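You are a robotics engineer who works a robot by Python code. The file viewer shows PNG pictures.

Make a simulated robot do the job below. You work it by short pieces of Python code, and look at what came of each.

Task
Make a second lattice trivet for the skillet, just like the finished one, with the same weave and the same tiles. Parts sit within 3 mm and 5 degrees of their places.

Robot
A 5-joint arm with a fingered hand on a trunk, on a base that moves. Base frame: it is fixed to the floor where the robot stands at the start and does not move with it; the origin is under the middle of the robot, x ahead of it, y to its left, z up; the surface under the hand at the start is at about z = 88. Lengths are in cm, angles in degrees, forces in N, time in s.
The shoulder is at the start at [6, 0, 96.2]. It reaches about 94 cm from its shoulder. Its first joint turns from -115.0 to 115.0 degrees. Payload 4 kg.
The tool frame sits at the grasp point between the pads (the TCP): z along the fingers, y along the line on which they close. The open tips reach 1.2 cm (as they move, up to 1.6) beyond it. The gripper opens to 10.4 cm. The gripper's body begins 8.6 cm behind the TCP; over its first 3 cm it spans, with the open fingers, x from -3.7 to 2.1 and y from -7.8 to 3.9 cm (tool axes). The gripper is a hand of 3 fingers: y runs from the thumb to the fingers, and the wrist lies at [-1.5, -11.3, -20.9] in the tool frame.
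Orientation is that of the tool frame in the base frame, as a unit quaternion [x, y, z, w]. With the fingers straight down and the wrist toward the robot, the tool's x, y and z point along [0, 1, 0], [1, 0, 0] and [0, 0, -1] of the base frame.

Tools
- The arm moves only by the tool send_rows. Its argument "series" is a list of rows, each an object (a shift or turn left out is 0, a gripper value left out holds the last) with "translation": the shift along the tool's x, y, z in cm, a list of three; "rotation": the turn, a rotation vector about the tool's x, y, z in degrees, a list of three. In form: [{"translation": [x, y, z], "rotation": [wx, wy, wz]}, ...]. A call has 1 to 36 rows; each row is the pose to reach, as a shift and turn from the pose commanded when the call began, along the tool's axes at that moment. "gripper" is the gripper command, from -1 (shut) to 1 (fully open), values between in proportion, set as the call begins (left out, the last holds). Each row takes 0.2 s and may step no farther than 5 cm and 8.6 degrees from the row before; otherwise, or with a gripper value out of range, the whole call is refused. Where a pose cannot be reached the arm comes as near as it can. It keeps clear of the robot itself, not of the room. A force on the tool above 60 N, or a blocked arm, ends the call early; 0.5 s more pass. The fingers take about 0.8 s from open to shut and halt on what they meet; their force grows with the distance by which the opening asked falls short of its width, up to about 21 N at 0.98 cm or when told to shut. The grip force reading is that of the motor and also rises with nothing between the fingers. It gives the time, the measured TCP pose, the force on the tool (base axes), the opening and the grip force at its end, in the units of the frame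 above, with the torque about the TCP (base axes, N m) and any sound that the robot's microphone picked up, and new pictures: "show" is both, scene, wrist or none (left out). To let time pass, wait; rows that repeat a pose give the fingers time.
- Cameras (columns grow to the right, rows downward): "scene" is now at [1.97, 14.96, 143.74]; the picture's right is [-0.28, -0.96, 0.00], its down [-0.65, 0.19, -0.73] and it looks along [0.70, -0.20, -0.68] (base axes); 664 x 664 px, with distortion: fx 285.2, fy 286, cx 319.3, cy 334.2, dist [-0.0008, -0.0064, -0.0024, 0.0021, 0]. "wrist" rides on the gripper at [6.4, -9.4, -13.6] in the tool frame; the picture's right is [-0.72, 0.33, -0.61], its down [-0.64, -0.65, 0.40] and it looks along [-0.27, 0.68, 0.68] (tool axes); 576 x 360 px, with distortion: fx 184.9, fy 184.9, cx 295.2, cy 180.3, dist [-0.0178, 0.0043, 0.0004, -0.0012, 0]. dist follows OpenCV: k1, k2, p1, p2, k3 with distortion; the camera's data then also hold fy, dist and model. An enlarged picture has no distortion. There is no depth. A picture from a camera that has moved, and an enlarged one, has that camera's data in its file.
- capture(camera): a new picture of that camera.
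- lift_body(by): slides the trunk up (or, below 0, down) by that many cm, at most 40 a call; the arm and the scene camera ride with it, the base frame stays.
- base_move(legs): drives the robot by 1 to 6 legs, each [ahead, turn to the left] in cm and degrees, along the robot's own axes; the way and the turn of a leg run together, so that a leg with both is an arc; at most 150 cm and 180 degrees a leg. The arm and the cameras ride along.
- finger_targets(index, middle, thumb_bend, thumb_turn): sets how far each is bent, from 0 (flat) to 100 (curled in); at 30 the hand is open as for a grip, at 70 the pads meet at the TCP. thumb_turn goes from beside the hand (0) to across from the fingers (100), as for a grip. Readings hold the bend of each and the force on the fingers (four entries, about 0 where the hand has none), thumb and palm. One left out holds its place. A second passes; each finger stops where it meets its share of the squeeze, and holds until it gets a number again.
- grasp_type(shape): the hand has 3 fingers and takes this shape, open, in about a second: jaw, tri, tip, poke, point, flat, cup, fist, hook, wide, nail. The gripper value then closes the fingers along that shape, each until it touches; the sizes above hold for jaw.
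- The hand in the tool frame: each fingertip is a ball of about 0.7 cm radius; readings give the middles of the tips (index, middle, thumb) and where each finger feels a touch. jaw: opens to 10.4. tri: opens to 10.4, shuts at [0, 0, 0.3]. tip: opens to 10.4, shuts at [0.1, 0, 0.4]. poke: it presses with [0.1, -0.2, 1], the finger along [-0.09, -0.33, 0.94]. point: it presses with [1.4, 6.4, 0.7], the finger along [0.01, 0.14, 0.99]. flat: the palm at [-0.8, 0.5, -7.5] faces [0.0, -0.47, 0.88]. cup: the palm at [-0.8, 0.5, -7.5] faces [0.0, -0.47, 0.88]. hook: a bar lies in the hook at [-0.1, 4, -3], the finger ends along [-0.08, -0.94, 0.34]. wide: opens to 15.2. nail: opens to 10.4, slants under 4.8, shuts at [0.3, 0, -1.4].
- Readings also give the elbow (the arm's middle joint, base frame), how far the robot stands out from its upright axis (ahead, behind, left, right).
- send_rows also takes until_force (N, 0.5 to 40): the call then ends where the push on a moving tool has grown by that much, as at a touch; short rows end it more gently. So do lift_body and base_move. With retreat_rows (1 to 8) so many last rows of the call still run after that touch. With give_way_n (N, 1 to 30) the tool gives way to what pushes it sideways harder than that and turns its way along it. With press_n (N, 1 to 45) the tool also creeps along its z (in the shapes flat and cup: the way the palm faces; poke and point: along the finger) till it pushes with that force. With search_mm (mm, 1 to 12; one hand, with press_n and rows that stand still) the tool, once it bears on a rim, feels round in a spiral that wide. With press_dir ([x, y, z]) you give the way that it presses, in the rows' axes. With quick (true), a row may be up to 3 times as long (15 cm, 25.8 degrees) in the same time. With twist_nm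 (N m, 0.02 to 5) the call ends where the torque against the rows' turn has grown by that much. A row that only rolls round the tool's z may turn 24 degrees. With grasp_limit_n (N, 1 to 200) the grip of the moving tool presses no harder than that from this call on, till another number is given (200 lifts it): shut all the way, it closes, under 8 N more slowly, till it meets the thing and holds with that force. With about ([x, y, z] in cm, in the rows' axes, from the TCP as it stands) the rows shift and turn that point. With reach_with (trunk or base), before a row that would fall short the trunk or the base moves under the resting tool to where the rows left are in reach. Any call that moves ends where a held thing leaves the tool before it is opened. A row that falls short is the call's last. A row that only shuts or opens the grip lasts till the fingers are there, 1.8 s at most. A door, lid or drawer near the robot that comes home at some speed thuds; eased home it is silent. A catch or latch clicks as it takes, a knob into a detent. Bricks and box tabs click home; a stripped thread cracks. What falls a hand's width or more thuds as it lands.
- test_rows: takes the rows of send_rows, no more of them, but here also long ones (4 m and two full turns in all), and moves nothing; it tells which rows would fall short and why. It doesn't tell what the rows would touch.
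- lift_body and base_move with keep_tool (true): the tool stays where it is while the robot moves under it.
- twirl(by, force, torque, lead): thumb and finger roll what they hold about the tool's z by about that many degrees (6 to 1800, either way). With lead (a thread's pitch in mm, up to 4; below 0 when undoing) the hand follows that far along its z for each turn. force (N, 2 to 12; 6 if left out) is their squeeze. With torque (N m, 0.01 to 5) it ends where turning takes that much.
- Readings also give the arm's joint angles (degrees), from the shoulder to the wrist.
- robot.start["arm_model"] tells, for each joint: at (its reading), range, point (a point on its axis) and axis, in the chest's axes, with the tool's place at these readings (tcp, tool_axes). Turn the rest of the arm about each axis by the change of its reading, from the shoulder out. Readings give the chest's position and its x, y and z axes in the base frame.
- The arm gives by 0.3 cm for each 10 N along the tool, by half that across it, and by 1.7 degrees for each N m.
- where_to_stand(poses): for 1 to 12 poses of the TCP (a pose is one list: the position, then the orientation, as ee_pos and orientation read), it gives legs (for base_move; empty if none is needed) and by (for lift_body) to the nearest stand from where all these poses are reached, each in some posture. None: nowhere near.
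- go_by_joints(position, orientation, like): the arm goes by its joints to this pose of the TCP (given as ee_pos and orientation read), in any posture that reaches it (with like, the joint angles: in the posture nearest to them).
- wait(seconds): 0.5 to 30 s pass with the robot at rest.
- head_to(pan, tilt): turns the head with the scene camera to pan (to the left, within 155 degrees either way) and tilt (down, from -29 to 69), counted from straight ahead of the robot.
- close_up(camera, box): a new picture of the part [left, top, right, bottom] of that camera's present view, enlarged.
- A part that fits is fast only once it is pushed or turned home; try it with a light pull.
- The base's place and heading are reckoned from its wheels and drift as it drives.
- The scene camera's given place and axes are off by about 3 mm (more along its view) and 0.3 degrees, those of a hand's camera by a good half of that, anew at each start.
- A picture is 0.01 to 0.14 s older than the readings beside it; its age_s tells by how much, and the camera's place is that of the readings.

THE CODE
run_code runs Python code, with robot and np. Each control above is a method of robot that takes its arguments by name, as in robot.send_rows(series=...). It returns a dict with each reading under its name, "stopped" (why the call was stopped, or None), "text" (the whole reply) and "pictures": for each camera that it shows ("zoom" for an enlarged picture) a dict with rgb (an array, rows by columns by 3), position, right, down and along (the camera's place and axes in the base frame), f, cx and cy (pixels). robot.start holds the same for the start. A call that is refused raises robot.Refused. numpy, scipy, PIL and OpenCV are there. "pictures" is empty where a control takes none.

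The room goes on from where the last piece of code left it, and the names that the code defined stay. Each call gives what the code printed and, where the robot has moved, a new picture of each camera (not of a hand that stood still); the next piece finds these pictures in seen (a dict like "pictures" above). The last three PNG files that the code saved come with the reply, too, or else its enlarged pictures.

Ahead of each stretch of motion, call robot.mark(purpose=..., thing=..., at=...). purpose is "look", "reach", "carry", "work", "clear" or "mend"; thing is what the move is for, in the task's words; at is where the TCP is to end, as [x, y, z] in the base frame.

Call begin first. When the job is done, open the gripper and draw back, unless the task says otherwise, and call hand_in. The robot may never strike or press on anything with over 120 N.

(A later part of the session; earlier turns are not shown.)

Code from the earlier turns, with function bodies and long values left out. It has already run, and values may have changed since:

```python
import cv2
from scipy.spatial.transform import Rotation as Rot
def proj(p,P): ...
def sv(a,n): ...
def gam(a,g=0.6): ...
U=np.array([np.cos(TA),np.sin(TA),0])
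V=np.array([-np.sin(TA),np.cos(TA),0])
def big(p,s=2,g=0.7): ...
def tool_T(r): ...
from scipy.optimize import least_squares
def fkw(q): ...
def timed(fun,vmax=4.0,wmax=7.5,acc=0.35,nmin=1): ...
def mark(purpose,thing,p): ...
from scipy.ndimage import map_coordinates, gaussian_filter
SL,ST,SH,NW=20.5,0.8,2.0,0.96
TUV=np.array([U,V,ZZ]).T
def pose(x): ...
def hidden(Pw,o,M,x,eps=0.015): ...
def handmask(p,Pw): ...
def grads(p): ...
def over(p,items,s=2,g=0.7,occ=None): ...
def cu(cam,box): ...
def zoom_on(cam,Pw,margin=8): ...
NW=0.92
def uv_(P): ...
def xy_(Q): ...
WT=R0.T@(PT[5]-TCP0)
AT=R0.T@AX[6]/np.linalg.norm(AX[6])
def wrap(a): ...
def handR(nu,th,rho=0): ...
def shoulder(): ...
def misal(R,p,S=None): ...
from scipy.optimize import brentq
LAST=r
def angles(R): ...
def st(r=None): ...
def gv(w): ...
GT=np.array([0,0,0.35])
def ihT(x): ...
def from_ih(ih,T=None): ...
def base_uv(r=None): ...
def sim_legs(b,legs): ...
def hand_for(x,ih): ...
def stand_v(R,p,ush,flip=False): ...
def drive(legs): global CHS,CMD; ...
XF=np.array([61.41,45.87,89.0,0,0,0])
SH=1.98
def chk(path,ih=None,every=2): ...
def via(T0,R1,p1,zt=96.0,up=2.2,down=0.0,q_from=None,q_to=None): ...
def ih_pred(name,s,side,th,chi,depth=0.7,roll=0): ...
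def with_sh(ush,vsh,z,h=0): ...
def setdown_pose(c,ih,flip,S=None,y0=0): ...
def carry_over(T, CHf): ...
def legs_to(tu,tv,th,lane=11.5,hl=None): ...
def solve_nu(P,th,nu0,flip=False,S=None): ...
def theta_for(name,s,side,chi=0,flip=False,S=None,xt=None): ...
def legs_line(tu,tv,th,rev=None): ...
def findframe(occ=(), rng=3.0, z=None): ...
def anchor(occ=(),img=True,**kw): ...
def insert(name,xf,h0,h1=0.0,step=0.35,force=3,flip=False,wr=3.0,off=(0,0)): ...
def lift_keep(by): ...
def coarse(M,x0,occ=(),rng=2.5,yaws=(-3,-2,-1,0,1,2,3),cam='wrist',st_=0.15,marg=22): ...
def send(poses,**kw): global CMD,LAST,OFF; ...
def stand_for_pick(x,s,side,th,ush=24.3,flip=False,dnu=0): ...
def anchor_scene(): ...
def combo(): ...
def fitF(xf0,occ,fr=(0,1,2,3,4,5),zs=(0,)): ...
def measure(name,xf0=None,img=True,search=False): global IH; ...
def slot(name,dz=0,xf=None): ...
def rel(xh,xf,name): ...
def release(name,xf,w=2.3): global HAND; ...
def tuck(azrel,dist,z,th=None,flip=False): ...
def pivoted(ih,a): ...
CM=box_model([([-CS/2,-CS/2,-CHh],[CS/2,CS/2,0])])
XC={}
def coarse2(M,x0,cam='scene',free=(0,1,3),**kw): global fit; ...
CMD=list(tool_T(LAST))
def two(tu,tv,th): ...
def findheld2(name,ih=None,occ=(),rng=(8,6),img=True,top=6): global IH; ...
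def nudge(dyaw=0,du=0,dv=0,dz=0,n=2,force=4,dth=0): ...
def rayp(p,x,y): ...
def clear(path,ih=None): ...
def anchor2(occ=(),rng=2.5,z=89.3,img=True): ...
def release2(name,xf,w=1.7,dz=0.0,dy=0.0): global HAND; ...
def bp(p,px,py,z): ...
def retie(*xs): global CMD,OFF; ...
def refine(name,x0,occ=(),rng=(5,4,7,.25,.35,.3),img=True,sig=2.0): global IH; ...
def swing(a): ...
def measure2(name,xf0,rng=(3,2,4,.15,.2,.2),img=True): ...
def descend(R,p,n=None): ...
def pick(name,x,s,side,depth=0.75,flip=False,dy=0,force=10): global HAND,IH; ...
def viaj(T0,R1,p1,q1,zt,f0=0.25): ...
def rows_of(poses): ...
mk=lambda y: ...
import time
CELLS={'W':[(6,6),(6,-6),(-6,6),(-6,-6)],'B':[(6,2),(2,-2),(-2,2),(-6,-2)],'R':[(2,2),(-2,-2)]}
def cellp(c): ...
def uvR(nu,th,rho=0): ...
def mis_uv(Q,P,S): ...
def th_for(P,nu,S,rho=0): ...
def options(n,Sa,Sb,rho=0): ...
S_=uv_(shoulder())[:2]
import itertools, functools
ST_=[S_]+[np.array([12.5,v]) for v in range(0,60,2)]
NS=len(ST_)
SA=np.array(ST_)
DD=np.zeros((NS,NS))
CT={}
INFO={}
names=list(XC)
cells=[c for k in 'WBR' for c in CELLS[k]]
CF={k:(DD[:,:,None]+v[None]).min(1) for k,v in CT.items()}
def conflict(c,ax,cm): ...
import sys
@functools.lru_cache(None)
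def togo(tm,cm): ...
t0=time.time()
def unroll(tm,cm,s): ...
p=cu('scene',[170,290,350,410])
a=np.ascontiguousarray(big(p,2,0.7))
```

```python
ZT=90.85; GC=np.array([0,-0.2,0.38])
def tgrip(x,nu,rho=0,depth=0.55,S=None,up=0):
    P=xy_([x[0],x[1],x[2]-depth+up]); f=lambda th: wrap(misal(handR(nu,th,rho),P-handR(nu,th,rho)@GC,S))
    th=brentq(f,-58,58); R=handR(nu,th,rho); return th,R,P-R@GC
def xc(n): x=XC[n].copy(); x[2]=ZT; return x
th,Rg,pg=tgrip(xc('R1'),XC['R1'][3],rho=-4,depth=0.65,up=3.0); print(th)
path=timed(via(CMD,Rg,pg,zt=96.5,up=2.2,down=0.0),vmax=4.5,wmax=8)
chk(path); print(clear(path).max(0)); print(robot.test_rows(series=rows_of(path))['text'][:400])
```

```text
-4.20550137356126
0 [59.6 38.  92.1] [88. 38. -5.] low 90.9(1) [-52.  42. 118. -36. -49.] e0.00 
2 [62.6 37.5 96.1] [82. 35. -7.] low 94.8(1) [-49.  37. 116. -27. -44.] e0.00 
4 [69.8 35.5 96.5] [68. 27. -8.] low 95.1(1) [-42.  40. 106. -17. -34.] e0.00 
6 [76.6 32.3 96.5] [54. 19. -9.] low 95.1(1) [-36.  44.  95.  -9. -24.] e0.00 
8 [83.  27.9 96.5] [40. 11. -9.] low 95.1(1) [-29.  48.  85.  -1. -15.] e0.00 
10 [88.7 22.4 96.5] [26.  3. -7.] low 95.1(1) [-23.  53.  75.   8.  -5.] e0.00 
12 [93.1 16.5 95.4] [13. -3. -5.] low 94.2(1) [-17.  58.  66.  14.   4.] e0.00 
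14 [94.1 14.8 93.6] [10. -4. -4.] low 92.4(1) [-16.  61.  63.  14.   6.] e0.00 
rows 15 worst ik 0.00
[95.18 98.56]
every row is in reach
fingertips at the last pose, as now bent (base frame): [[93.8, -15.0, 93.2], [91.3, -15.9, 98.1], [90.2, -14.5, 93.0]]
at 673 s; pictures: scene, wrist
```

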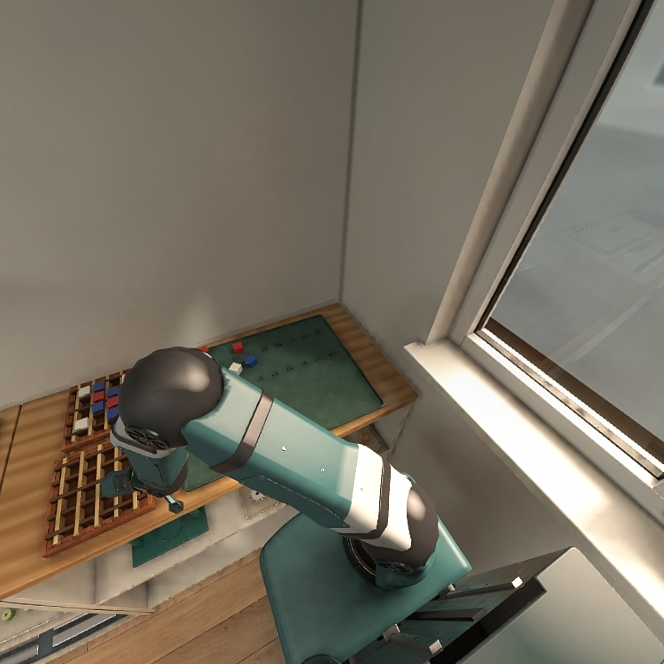

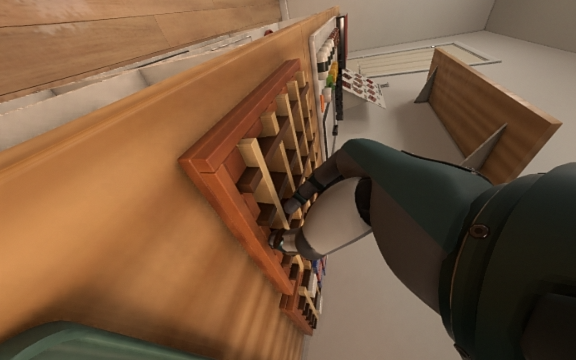

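```python
mark('reach','red tile',pg-[0,0,3])
r=send(path); st()
def cpts(x,m=0.0):
    R,t=pose(x); a=1.45+m
    return np.array([[i*a,j*a,k] for i in(-1,1) for j in(-1,1) for k in(m,-2.7-m)])@R.T+t
p=zoom_on('wrist',cpts(xc('R1'),1.0),6)
sv(over(p,[(CM,xc('R1'))],2,0.7),'a.png')
```

```text
t 676.3 pinch [94.17 14.91 93.21] [ 9.51 -4.08 -3.88] cmd [94.1  14.86 93.24] [ 9.51 -4.2  -4.  ] F [0.28 0.1  0.5 ] q [-15.6  61.5  62.8  14.6   6.3] chest z 117.55
   w 1.81 gf 0.0 bend [63.0, 93.0, 62.0, 100.0] ff [0.0, 0.1, 0.1, 0.1, 0.0, 0.0] tips [[-0.01, 1.51, 0.42], [-0.9, -0.38, -4.71], [0.01, -1.6, 0.29]] touch None
at 676 s; pictures: scene, wrist, a.png
```

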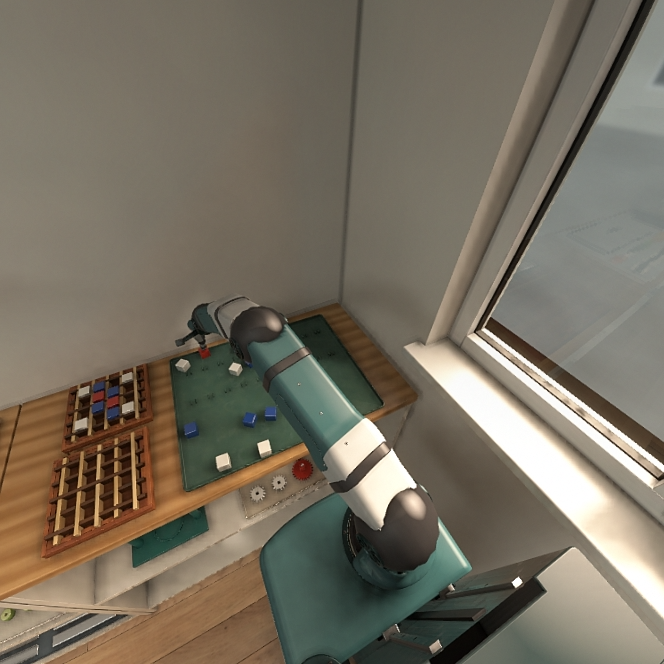

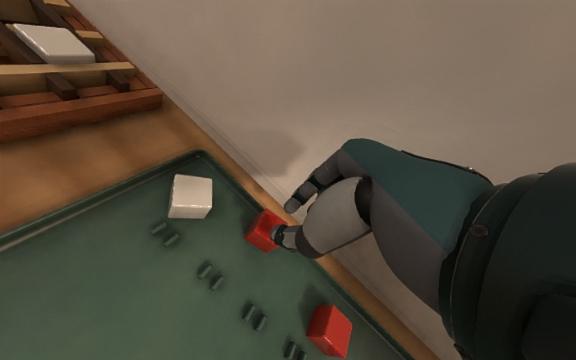

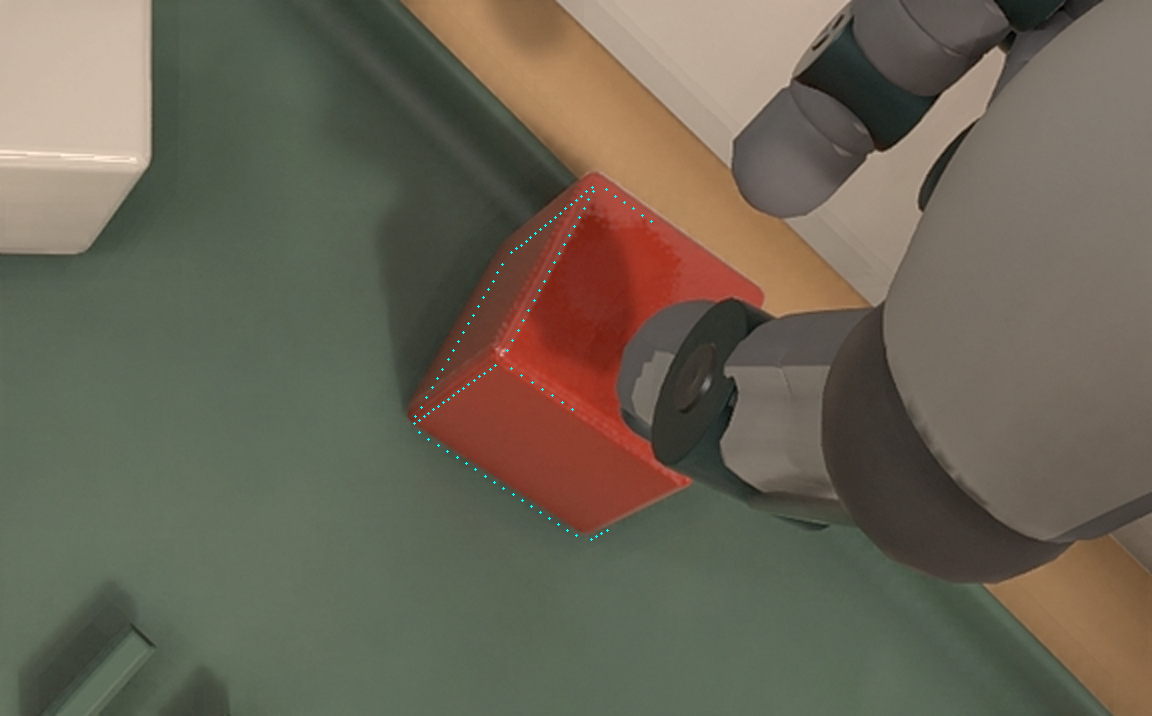

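```python
GC=np.array([0,-0.05,0.38]); TS=[1.47,2.7,0.15]
SG=np.array([[i,j,k] for i in(-1,1) for j in(-1,1) for k in(-1,1)],float)
TE=[(i,j) for i in range(8) for j in range(i+1,8) if np.abs(SG[i]-SG[j]).sum()==2]
def tile_pts(o,x,ts,inner=True,n=9):
    # points on the outline (and the inner edges) of a rounded block seen from o
    a,h,r=ts; R,t=pose(x); ol=R.T@(o-t)+[0,0,h/2]; hs=np.array([a-r,a-r,h/2-r]); P=[];D=[];K=[];I=[]
    for e,(i,j) in enumerate(TE):
        A,B=SG[i]*hs,SG[j]*hs; d=(B-A)/np.linalg.norm(B-A); m=(SG[i]+SG[j])/2; ax=np.nonzero(m)[0]
        fv=[(ol[k]-A[k])*m[k]>r for k in ax]
        if fv[0] and fv[1]: nrm=m/np.linalg.norm(m); kind=1
        elif fv[0] or fv[1]:
            nrm=np.cross(d,ol-A); nrm/=np.linalg.norm(nrm); nrm*=np.sign(nrm@m); kind=0
        else: continue
        if kind and not inner: continue
        for q,s in enumerate(np.linspace(0.06,0.94,n)): P.append(A+(B-A)*s+r*nrm-[0,0,h/2]); D.append(d); K.append(kind); I.append(e*100+q)
    return np.array(P),np.array(D),np.array(K)
def tvis(p,x,ts,occ=(),n=13):
    o=np.array(p['position']); P,D,K=tile_pts(o,x,ts,n=n); R,t=pose(x); Pw=P@R.T+t; ok=~handmask(p,Pw)
    for M2,x2 in occ: ok&=~hidden(Pw,o,M2,x2)
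    uv=proj(p,Pw); H_,Wd=p['rgb'].shape[:2]; ok&=(uv[:,0]>4)&(uv[:,0]<Wd-5)&(uv[:,1]>4)&(uv[:,1]<H_-5)
    return P[ok],D[ok],K[ok]
def tfit(ps,x0,free=(0,1,3),ks=(12,9,6,4,3),occ=(),size=False,prior=None,wi=0.4,verbose=True):
    x=np.array(x0,float); free=list(free); ts=list(TS)
    for k in ks:
        obs=[]
        for p in ps:
            P,D,K=tvis(p,x,ts,occ)
            if not len(P): continue
            R,t=pose(x); a=proj(p,P@R.T+t); T=proj(p,(P+0.1*D)@R.T+t)-a; T/=np.linalg.norm(T,axis=1)[:,None]+1e-9; N=np.c_[-T[:,1],T[:,0]]
            ds=np.arange(-k,k+.01,0.25); S=a[:,None]+ds[None,:,None]*N[:,None]; G=grads(p)
            g=np.sqrt(sum((map_coordinates(G[0][c],[S[...,1],S[...,0]],order=1)*N[:,0:1]+map_coordinates(G[1][c],[S[...,1],S[...,0]],order=1)*N[:,1:2])**2 for c in range(3)))
            pk=(g[:,1:-1]>=g[:,:-2])&(g[:,1:-1]>=g[:,2:]); sc=np.where(pk,g[:,1:-1],0)*np.exp(-0.5*(ds[1:-1]/(0.8*k))**2)
            i=sc.argmax(1); gm=g[np.arange(len(g)),i+1]*(sc.max(1)>0); w=np.sqrt(np.clip(gm/8,0,1))*(gm>1.2)*np.where(K==1,wi,1)
            obs.append((p,P,N,a+ds[i+1][:,None]*N,w))
        def f(y):
            xx=x.copy(); xx[free]=y[:len(free)]; R,t=pose(xx); sc_=np.array([y[-1],y[-1],1]) if size else 1
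            res=[((proj(p,(P*sc_)@R.T+t)-q)*N).sum(1)*w for p,P,N,q,w in obs]
            if prior is not None: res.append((y[:len(free)]-np.array(x0,float)[free])*np.array(prior)[free])
            return np.concatenate(res)
        s=least_squares(f,np.r_[x[free],[1.]*size],loss='soft_l1',f_scale=0.7); x[free]=s.x[:len(free)]
        if size: ts[0]*=s.x[-1]
    if verbose: print('tfit',x,'n',len(s.fun),'rms %.2f'%np.sqrt(np.mean(s.fun**2)),'a %.3f'%ts[0] if size else '')
    return x
def tover(p,xs,occ=(),s=1,g=0.7,extra=()):
    a=over(p,list(extra),2,g) if extra else np.ascontiguousarray(big(p,2,g))
    for x in xs:
        P,D,K=tvis(p,x,TS,occ); R,t=pose(x)
        if len(P):
            for u_,v_ in (proj(p,P@R.T+t)+0.5)*2-0.5: cv2.circle(a,(int(round(u_)),int(round(v_))),2,(0,255,0),-1)
    return cv2.resize(a,None,fx=s/2,fy=s/2,interpolation=cv2.INTER_AREA)
HAND=np.array([[270,232],[273,225],[283,224],[302,224],[305,212],[283,212],[284,203],[300,180],[345,140],[380,135],[576,150],[576,360],[440,360],[370,240],[320,262],[298,254],[274,247]])
ims=[]
for n in('R1','W1','R2'):
    p=zoom_on('wrist',cpts(xc(n),0.8),4); ps_=zoom_on('scene',cpts(XC[n],1.5),4)
    x=tfit([p],xc(n),ks=(20,14,9,6,4,3)); x2=tfit([p],x,free=(0,1,2,3),ks=(5,4,3)); x3=tfit([p],x,ks=(5,4,3),size=True); ims.append(tover(p,[x],s=1.1))
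    if n=='R1': xt=x
sv(np.vstack([np.hstack(ims[:2]),np.hstack([ims[2],ims[2]*0])]),'a.png')
```

```text
tfit [93.91 14.98 90.85 10.52  0.    0.  ] n 100 rms 0.76 
tfit [93.62 15.05 91.44  9.94  0.    0.  ] n 99 rms 0.36 
tfit [94.   14.93 90.85  9.64  0.    0.  ] n 101 rms 0.41 a 1.531
tfit [ 91.1   22.43  90.85 -45.05   0.     0.  ] n 117 rms 0.72 
tfit [ 91.04  22.41  90.99 -45.13   0.     0.  ] n 117 rms 0.69 
tfit [ 91.11  22.44  90.85 -45.14   0.     0.  ] n 117 rms 0.70 a 1.481
tfit [90.57  3.63 90.85 -2.85  0.    0.  ] n 117 rms 1.02 
tfit [90.38  4.15 91.47 -3.36  0.    0.  ] n 117 rms 0.39 
tfit [90.66  3.6  90.85 -2.05  0.    0.  ] n 117 rms 0.93 a 1.539
at 676 s; pictures: a.png
```

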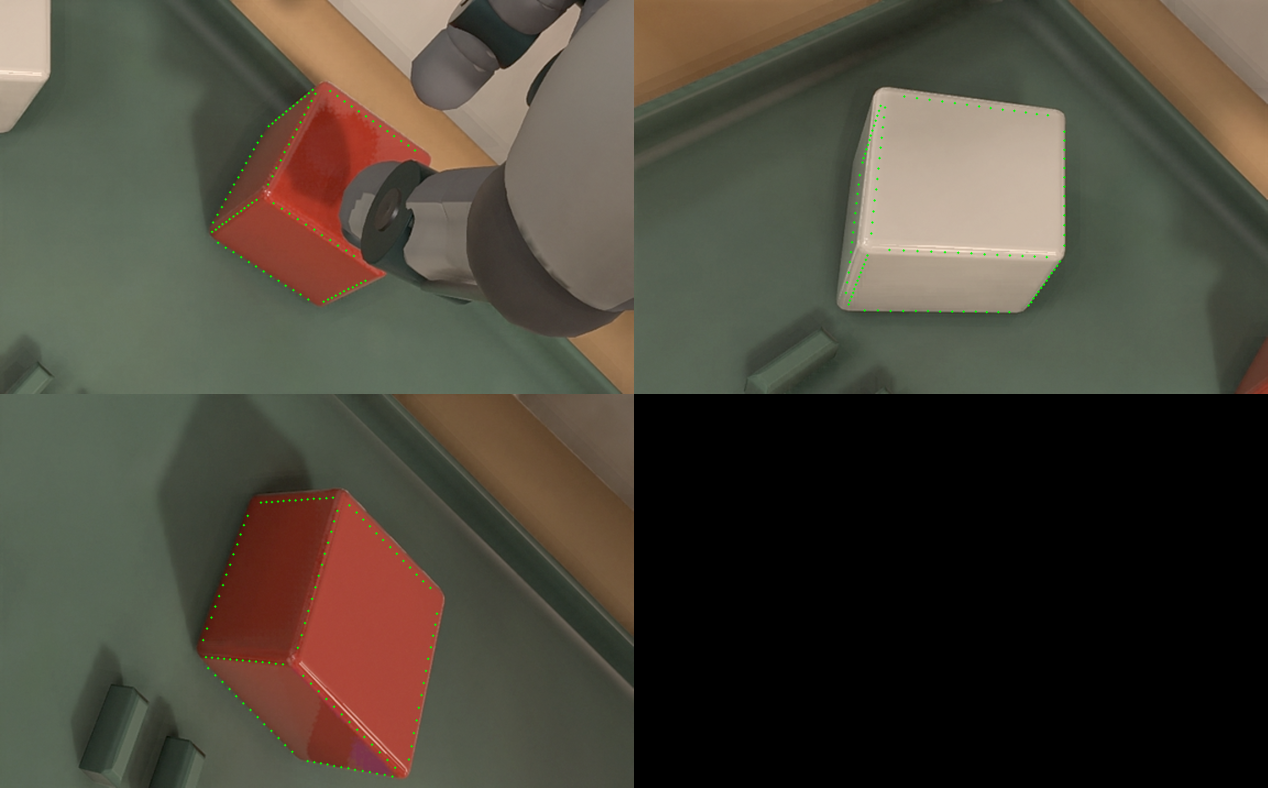

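```python
print(ST,NW,SH)
TS=[1.52,2.8,0.15]; ZT=90.95
pH=zoom_on('wrist',cpts(xc('R1'),0.8),4)
xt=tfit([pH],xc('R1'),ks=(20,14,9,6,4,3)); tfit([pH],xt,free=(0,1,2,3),ks=(5,4,3))
for n in('W1','R2'):
    p=zoom_on('wrist',cpts(xc(n),0.8),4); x=tfit([p],xc(n),ks=(24,18,14,9,6,4,3)); tfit([p],x,free=(0,1,2,3),ks=(5,4,3)); XC[n][[0,1,3]]=x[[0,1,3]]
th,Rg,pg=tgrip(xt,xt[3],rho=-4,depth=0.7); print(th)
path=descend(Rg,pg)
r=send([CMD]+path,gripper=gv(4.6),until_force=3); st()
p=zoom_on('wrist',cpts(xt,0.8),4); pG=p; sv(tover(p,[xt],s=2),'a.png')
```

```text
0.8 0.92 1.98
tfit [93.96 14.94 90.95  9.79  0.    0.  ] n 99 rms 0.42 
tfit [94.   14.93 90.88  9.91  0.    0.  ] n 99 rms 0.36 
tfit [ 91.08  22.51  90.95 -44.79   0.     0.  ] n 117 rms 0.38 
tfit [ 91.06  22.5   90.99 -44.9    0.     0.  ] n 117 rms 0.33 
tfit [90.64  3.66 90.95 -3.35  0.    0.  ] n 117 rms 0.39 
tfit [90.65  3.64 90.92 -3.49  0.    0.  ] n 117 rms 0.35 
-4.048688074213504
t 678.6 pinch [94.06 15.04 90.35] [ 9.59 -4.24 -3.86] cmd [94.01 14.94 90.28] [ 9.79 -4.05 -4.  ] F [-0.22 -0.29  0.2 ] q [-15.8  64.3  62.6  12.1   6.4] chest z 117.55
   w 4.5 gf 0.2 bend [52.0, 93.0, 53.0, 100.0] ff [0.1, 0.1, 0.0, 0.0, 0.0, 0.0] tips [[0.04, 2.94, 0.44], [-0.9, -0.38, -4.71], [-0.03, -3.09, 0.27]] touch None
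at 679 s; pictures: scene, wrist, a.png
```

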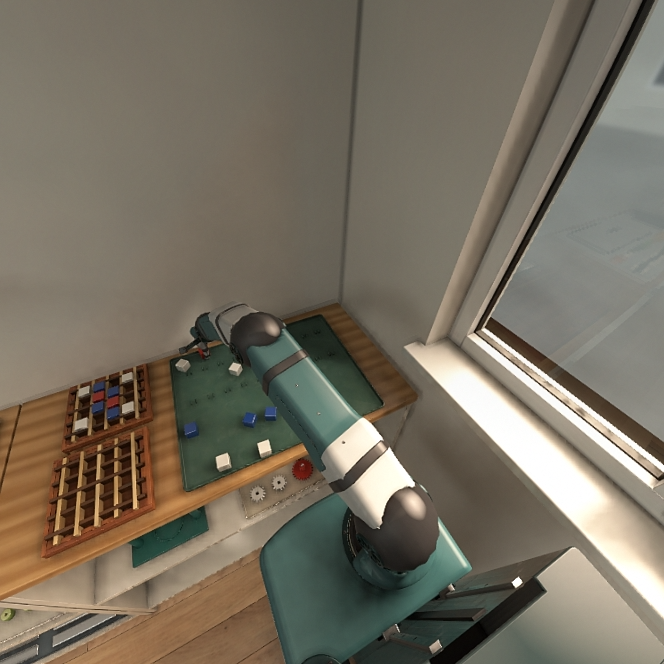

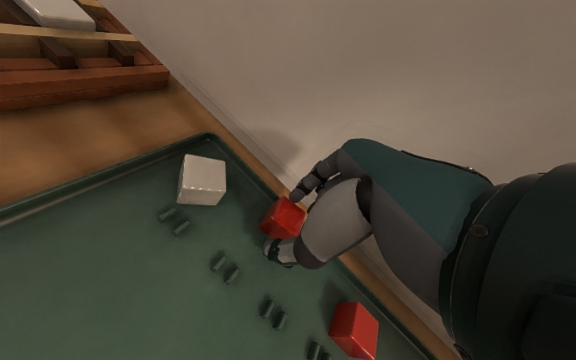

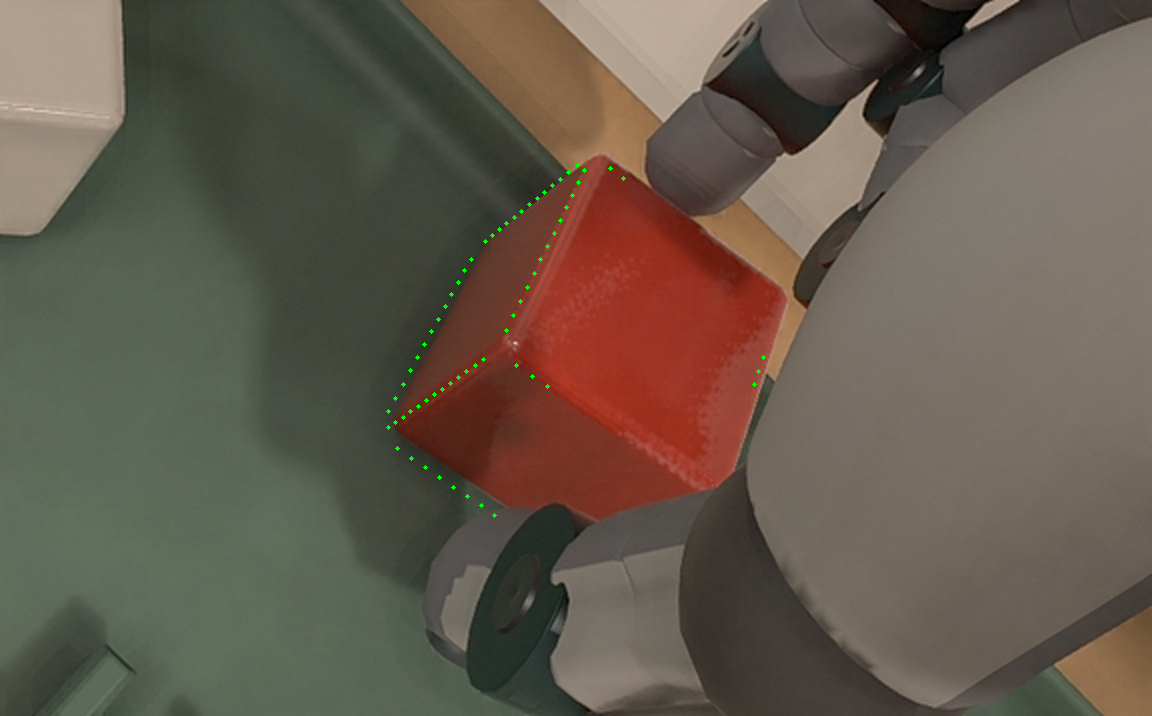

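```python
HANDT=np.array([[261,246],[266,238],[278,237],[299,235],[301,222],[305,212],[298,205],[288,201],[288,193],[300,178],[345,138],[380,135],[576,150],[576,360],[440,360],[370,240],[315,272],[290,270],[268,263]]); HAND=HANDT
x1=tfit([pG],xt,free=(0,1,2,3),ks=(14,9,6,4,3)); x2=tfit([pG],xt,free=(0,1,3),ks=(14,9,6,4,3))
Rm,pm=fkw(np.array(LAST['joint angles'],float)); print(uv_(pm),uv_(CMD[1]),uv_(tool_T(LAST)[1]))
Ro,t=pose(x1); print('tile in tool',CMD[0].T@(t-CMD[1]))
sv(tover(pG,[x1],s=2),'a.png')
```

```text
tfit [94.23 14.86 90.8  10.36  0.    0.  ] n 82 rms 0.44 
tfit [94.12 14.89 90.95  9.62  0.    0.  ] n 79 rms 0.57 
[93.93 14.94 90.65] [93.99 14.92 90.63] [94.04 15.01 90.7 ]
tile in tool [-0.09  0.24 -0.16]
at 679 s; pictures: a.png
```

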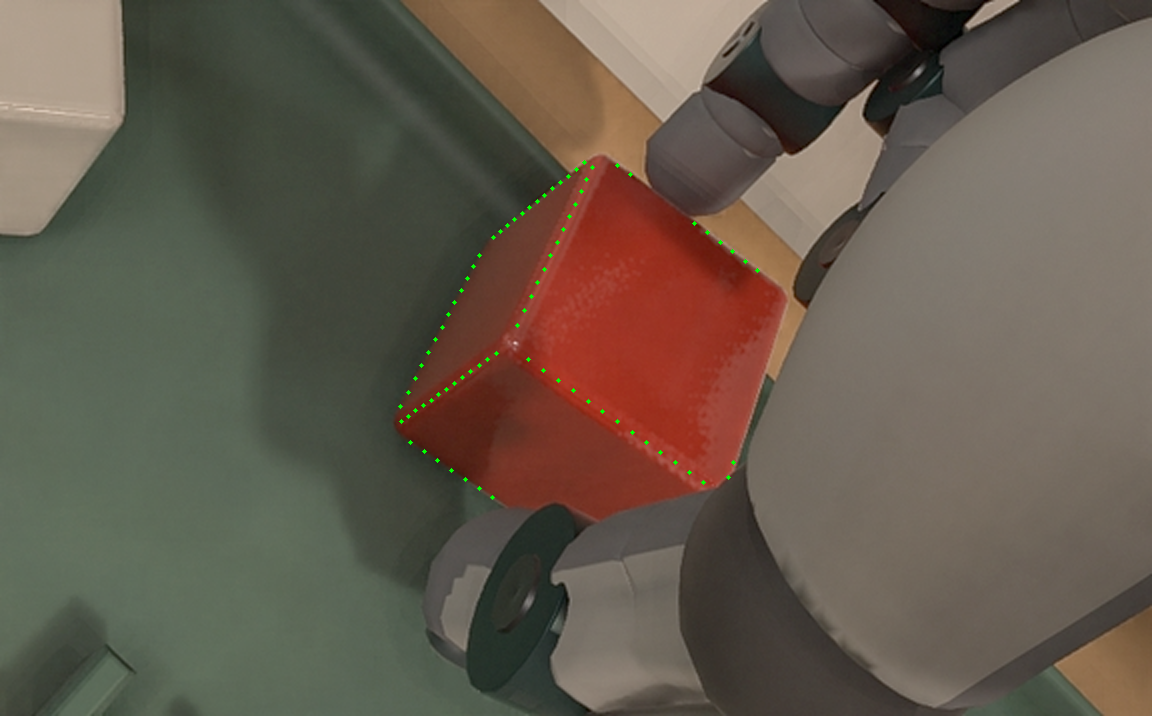

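```python
r=send([CMD],gripper=-1,grasp_limit_n=6); st()
p=zoom_on('wrist',cpts(x1,0.8),4); x2=tfit([p],x1,free=range(6),ks=(18,14,9,6,4,3)); sv(tover(p,[x2],s=2),'a.png')
Ro,t=pose(x2); print('tile in tool',CMD[0].T@(t-CMD[1]))
```

```text
t 680.1 pinch [94.06 15.04 90.37] [ 9.59 -4.24 -3.86] cmd [94.01 14.94 90.28] [ 9.79 -4.05 -4.  ] F [ 0.03 -0.27  0.04] q [-15.8  64.3  62.6  12.1   6.4] chest z 117.55
   w 2.71 gf 5.7 bend [61.0, 96.0, 60.0, 100.0] ff [5.5, 0.0, 0.1, 0.1, 5.6, 0.0] tips [[0.02, 1.89, 0.37], [-0.85, -0.41, -5.15], [-0.01, -2.21, 0.25]] touch [[-0.02, 1.41, 0.29], None, [-0.04, -1.74, 0.3]] 
tfit [93.95 14.81 90.86 10.87 -3.02  0.44] n 80 rms 0.49 
tile in tool [-0.08 -0.04 -0.24]
at 680 s; pictures: scene, wrist, a.png
```

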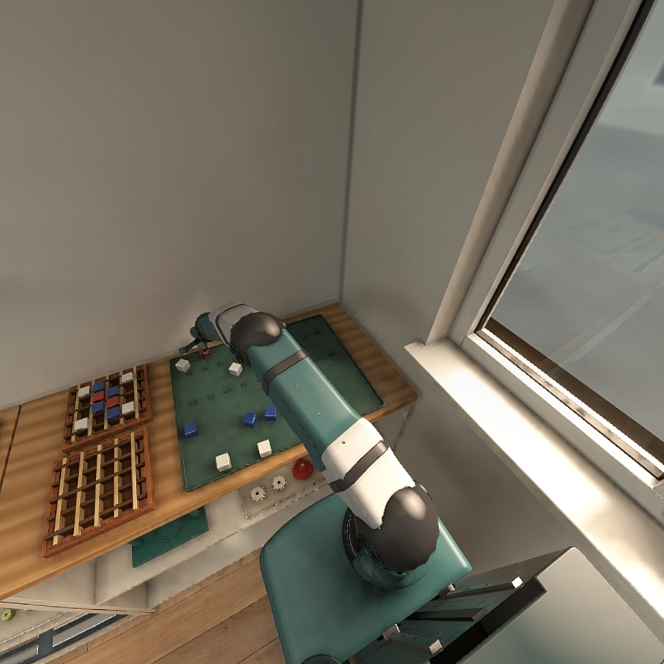

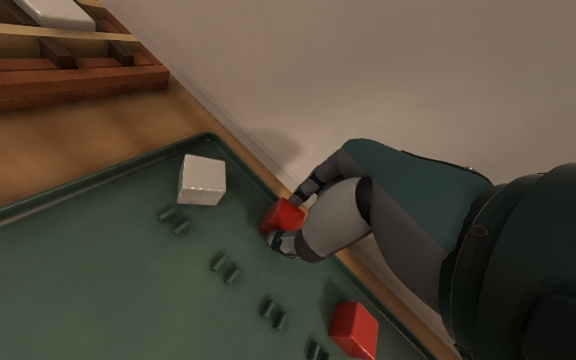

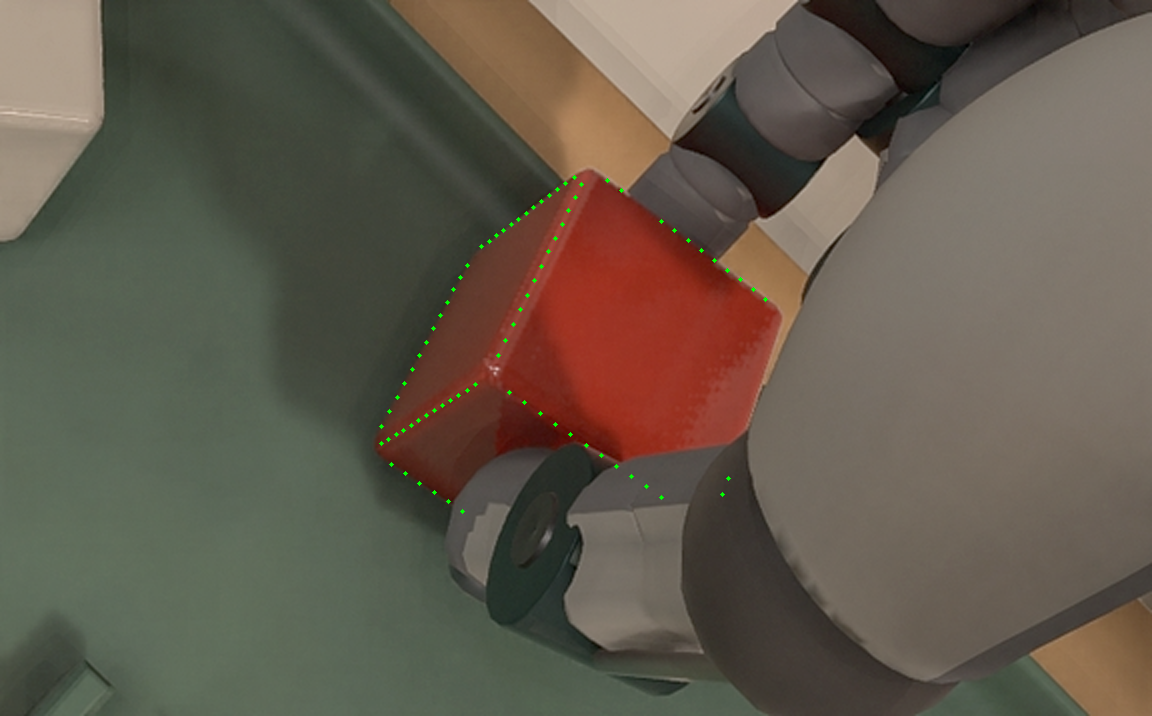

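```python
TS=[1.505,2.78,0.15]
HANDH=np.array([[265,236],[270,229],[281,228],[290,230],[302,227],[303,220],[307,212],[305,207],[292,198],[292,192],[300,178],[345,138],[380,135],[576,150],[576,360],[440,360],[370,240],[318,266],[292,262],[270,255]]); HAND=HANDH
x2=tfit([p],x2,free=range(6),ks=(5,4,3)); IH=ihT(x2)
def polar(T=None,S=None):
    R,p=T or CMD; w=uv_(p+R@WT)-uv_(shoulder() if S is None else S); return np.degrees(np.arctan2(w[1],w[0])),np.hypot(w[0],w[1]),w[2]
def at_polar(azrel,r,zp,T=None):
    R,p=T or CMD; az,_,_=polar((R,p)); a=azrel+base_uv()[2]; R2=Rot.from_euler('z',a-az,degrees=True).as_matrix()@R
    w=shoulder()+r*(np.cos(np.radians(a))*U+np.sin(np.radians(a))*V); p2=w-R2@WT; p2[2]=zp; return R2,p2
def tclear(path,ih):
    return np.array([cpts(from_ih(ih,T))[:,2].min() for T in path])
R1_,p1_=at_polar(-15,39,99.0)
path=timed(via(CMD,R1_,p1_,zt=99.0,up=2.0),vmax=4.5,wmax=8); chk(path); print(tclear(path,IH).round(1))
mark('carry','red tile',xy_([*cellp((2,2)),93]))
r=send(path); st()
xh=from_ih(IH); p=zoom_on('wrist',cpts(xh,0.8),4); x2=tfit([p],xh,free=range(6),ks=(18,14,9,6,4,3)); print(xh); sv(tover(p,[x2],s=2),'a.png')
```

```text
tfit [93.8  14.87 91.02 10.38 -3.41 -0.21] n 76 rms 0.35 
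0 [94.  14.9 91.4] [10. -4. -4.] low 90.1(1) [-16.  64.  63.  12.   6.] e0.00 
2 [93.8 13.2 96.7] [ 9. -4. -4.] low 95.5(1) [-15.  57.  66.  16.   6.] e0.00 
4 [92.2  5.3 99. ] [ 3. -4. -4.] low 97.8(1) [-9. 49. 77. 13.  6.] e0.00 
6 [88.7 -2.6 99. ] [-3. -4. -4.] low 97.8(1) [-3. 43. 89.  7.  6.] e0.00 
8 [83.6 -9.6 99. ] [-10.  -4.  -4.] low 97.8(1) [  4.  36. 102.   1.   6.] e0.00 
10 [ 77.2 -15.3  99. ] [-16.  -4.  -4.] low 97.8(1) [ 10.  29. 115.  -5.   6.] e0.00 
12 [ 72.3 -18.4  99. ] [-20.  -4.  -4.] low 97.8(1) [ 14.  24. 123.  -9.   6.] e0.00 
13 [ 71.6 -18.7  99. ] [-21.  -4.  -4.] low 97.8(1) [ 15.  24. 124.  -9.   6.] e0.00 
rows 14 worst ik 0.00
[89.  91.1 94.4 96.3 96.6 96.6 96.6 96.6 96.6 96.6 96.6 96.6 96.6 96.6]
t 683.3 pinch [ 71.82 -18.58  98.78] [-21.08  -4.13  -3.92] cmd [ 71.67 -18.7   98.65] [-20.99  -4.05  -4.  ] F [-0.04  0.41  0.7 ] q [ 14.9  23.8 124.3  -9.3   6.3] chest z 117.55
   w 2.54 gf 6.6 bend [60.0, 100.0, 58.0, 100.0] ff [5.4, 0.0, 0.0, 0.0, 5.4, 0.0] tips [[0.02, 1.89, 0.37], [-0.78, -0.36, -5.79], [-0.01, -2.21, 0.25]] touch [[-0.03, 1.42, 0.38], None, [-0.06, -1.64, 0.33]] 
tfit [ 71.44 -18.65  99.4  -20.22  -2.56  -0.09] n 76 rms 0.41 
[ 71.46 -18.66  99.39 -20.4   -3.41  -0.21]
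at 683 s; pictures: scene, wrist, a.png
```

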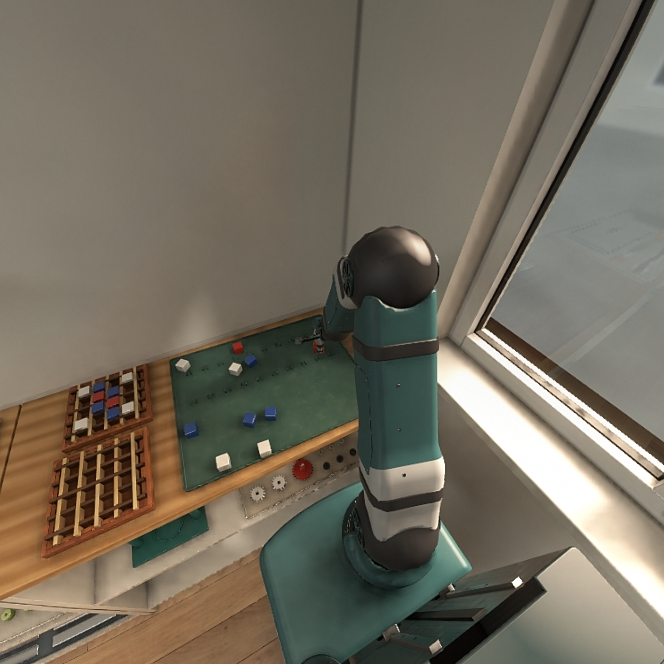

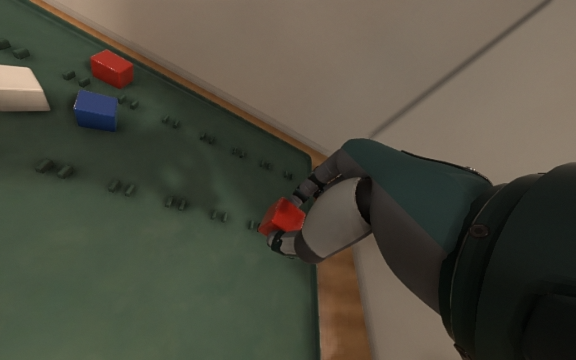

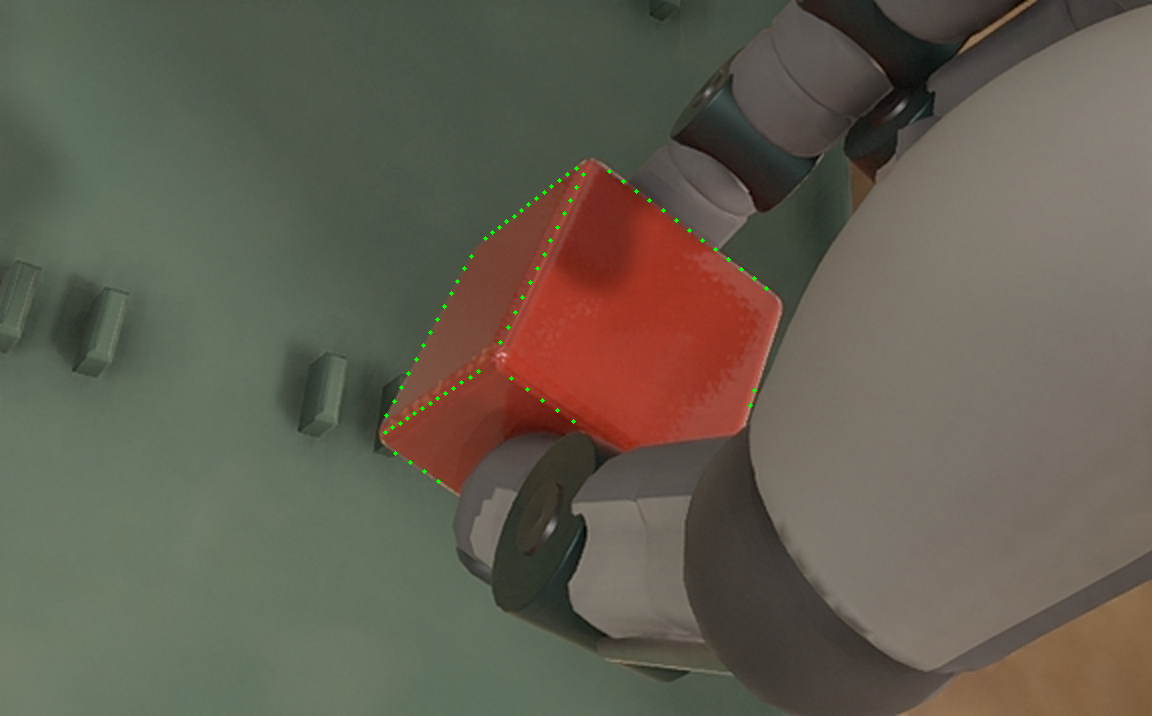

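```python
IH=ihT(x2)
p=cu('scene',[55,350,165,460]); 
def topview(p,u0,u1,v0,v1,z,s=30):
    uu,vv=np.meshgrid(np.linspace(u1,u0,int((u1-u0)*s)),np.linspace(v1,v0,int((v1-v0)*s)),indexing='ij')
    uv=proj(p,xy_(np.stack([uu,vv,uu*0+z],-1).reshape(-1,3))).reshape(*uu.shape,2).astype('float32')
    return gam(cv2.remap(p['rgb'],uv[...,0],uv[...,1],cv2.INTER_CUBIC),0.7)
p2=cu('scene',[35,420,175,560])
sv(np.hstack([topview(p,71.5,97.5,33,59,91.6,25),topview(p2,48.4,74.4,33,59,91.2,25)]),'a.png')
xT=np.r_[cellp((2,2)),91.95,0,0,0]; Rp,pp=hand_for(xT,IH); print(angles(Rp),[stand_v(Rp,pp,u_) for u_ in(11.5,12.5,13.5)])
legs=[[-2.9,10],[0,80.5],[40,0]]; T=sim_legs(base_uv(),legs); print(T[[60,120,180]])
```

```text
[-0.77 -4.11 -1.44] [np.float64(41.884341245311816), np.float64(41.96271702900101), np.float64(42.04109281269021)]
[[12.29 -6.22  8.93]
 [12.29 -6.22 89.43]
 [12.69 33.78 89.43]]
at 683 s; pictures: a.png
```

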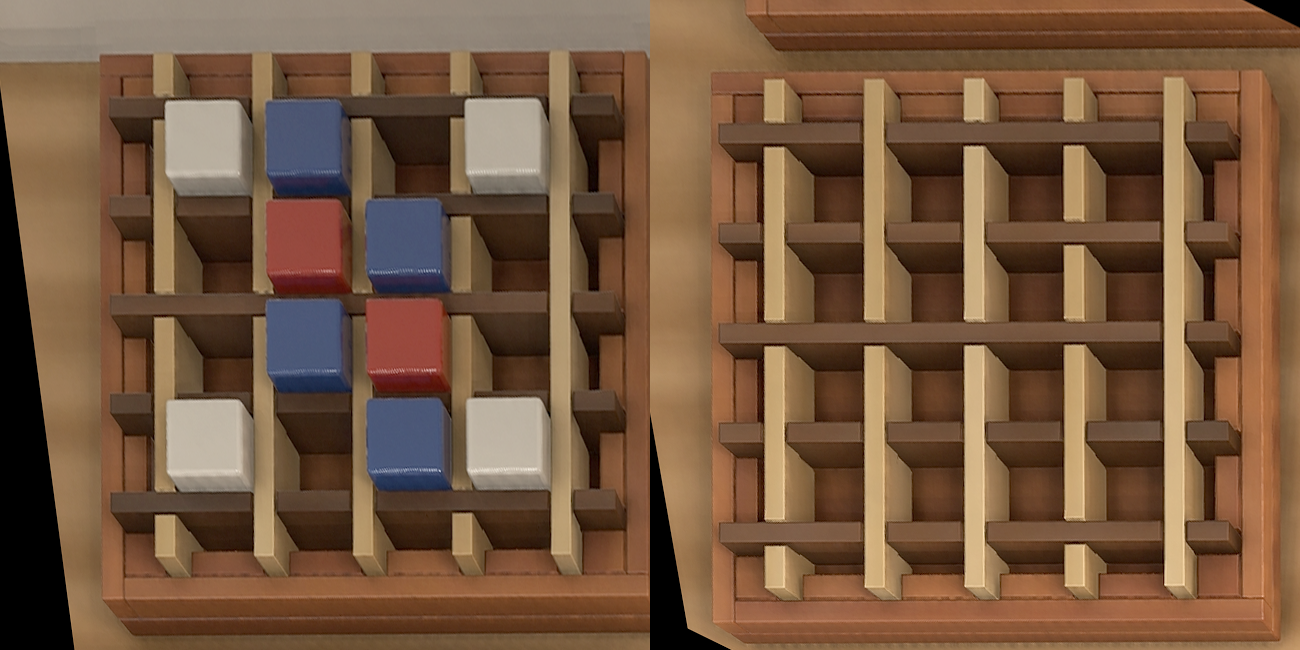

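```python
r=drive([[-2.9,10],[0,80.5],[41.2,0]]); retie(); st(); print(uv_(shoulder()))
```

```text
drive None 690.1 [22.35, 31.81, 69.9] [12.3  35.35 89.65] 
t 690.1 pinch [24.33 92.14 98.67] [69.78 -4.12 -4.  ] cmd [24.21 92.15 98.65] [69.79 -4.09 -4.03] F [0.18 0.7  0.8 ] q [ 14.9  23.9 124.1  -9.2   6.2] chest z 117.49
   w 2.42 gf 6.1 bend [61.0, 100.0, 59.0, 100.0] ff [5.4, 0.1, 0.0, 0.0, 5.4, 0.1] tips [[-0.02, 1.81, 0.39], [-0.78, -0.36, -5.79], [-0.01, -2.21, 0.25]] touch [[0.0, 1.35, 0.44], None, [0.05, -1.58, 0.34]] 
[ 12.34  41.35 117.5 ]
at 690 s; pictures: scene, wrist
```

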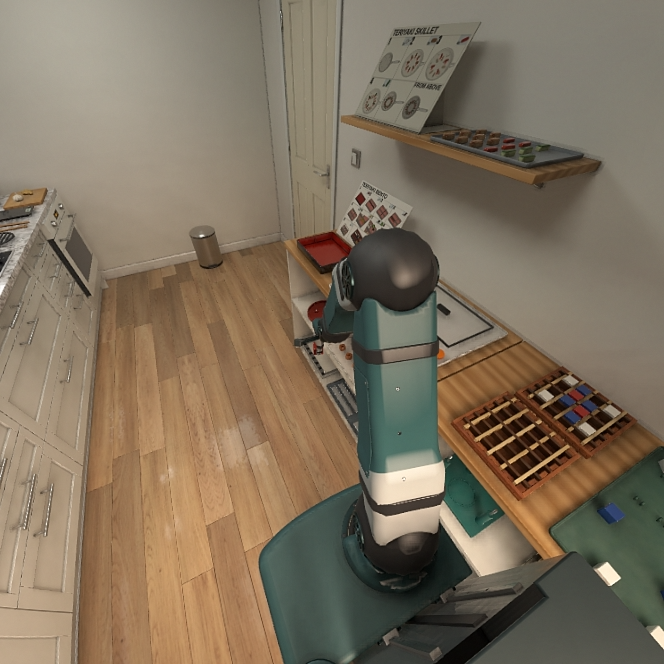

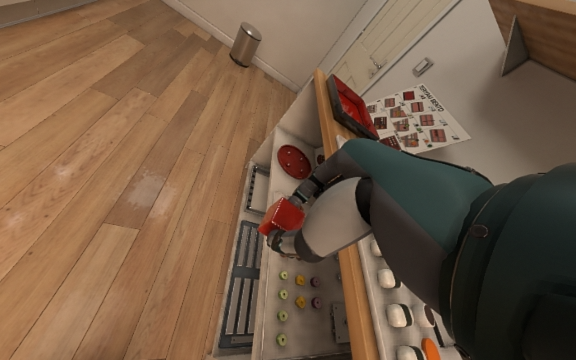

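```python
def tmeas(ks=(18,14,9,6,4,3),occ=()):
    global IH
    xh=from_ih(IH); p=zoom_on('wrist',cpts(xh,0.8),4); x2=tfit([p],xh,free=range(6),ks=ks,occ=occ,prior=[3,3,3,.05,.05,.05]); print('   moved',(x2-xh).round(2)); IH=ihT(x2); return x2,p
x2,p=tmeas(); a=tover(p,[x2],s=1.1)
M=combo(); xs_,ps_=coarse2(M,XF*[1,1,0,1,1,1]+[0,0,89.4,0,0,0],rng=3.0,st_=0.25,marg=12,yaws=(-3,-2,-1,0,1,2,3))
sv(a,'a.png'); sv(over(ps_,[(M,xs_)],2,0.7),'b.png')
```

```text
tfit [24.3  92.02 99.27 71.42 -1.5   1.73] n 83 rms 0.69 
   moved [ 0.14  0.1  -0.13  0.85  1.09  1.78]
coarse 0.0285 -0.5 -0.25 1
fit [60.97 45.53 89.4   0.6   0.    0.  ] n 4484 rms 0.81
at 690 s; pictures: a.png, b.png
```

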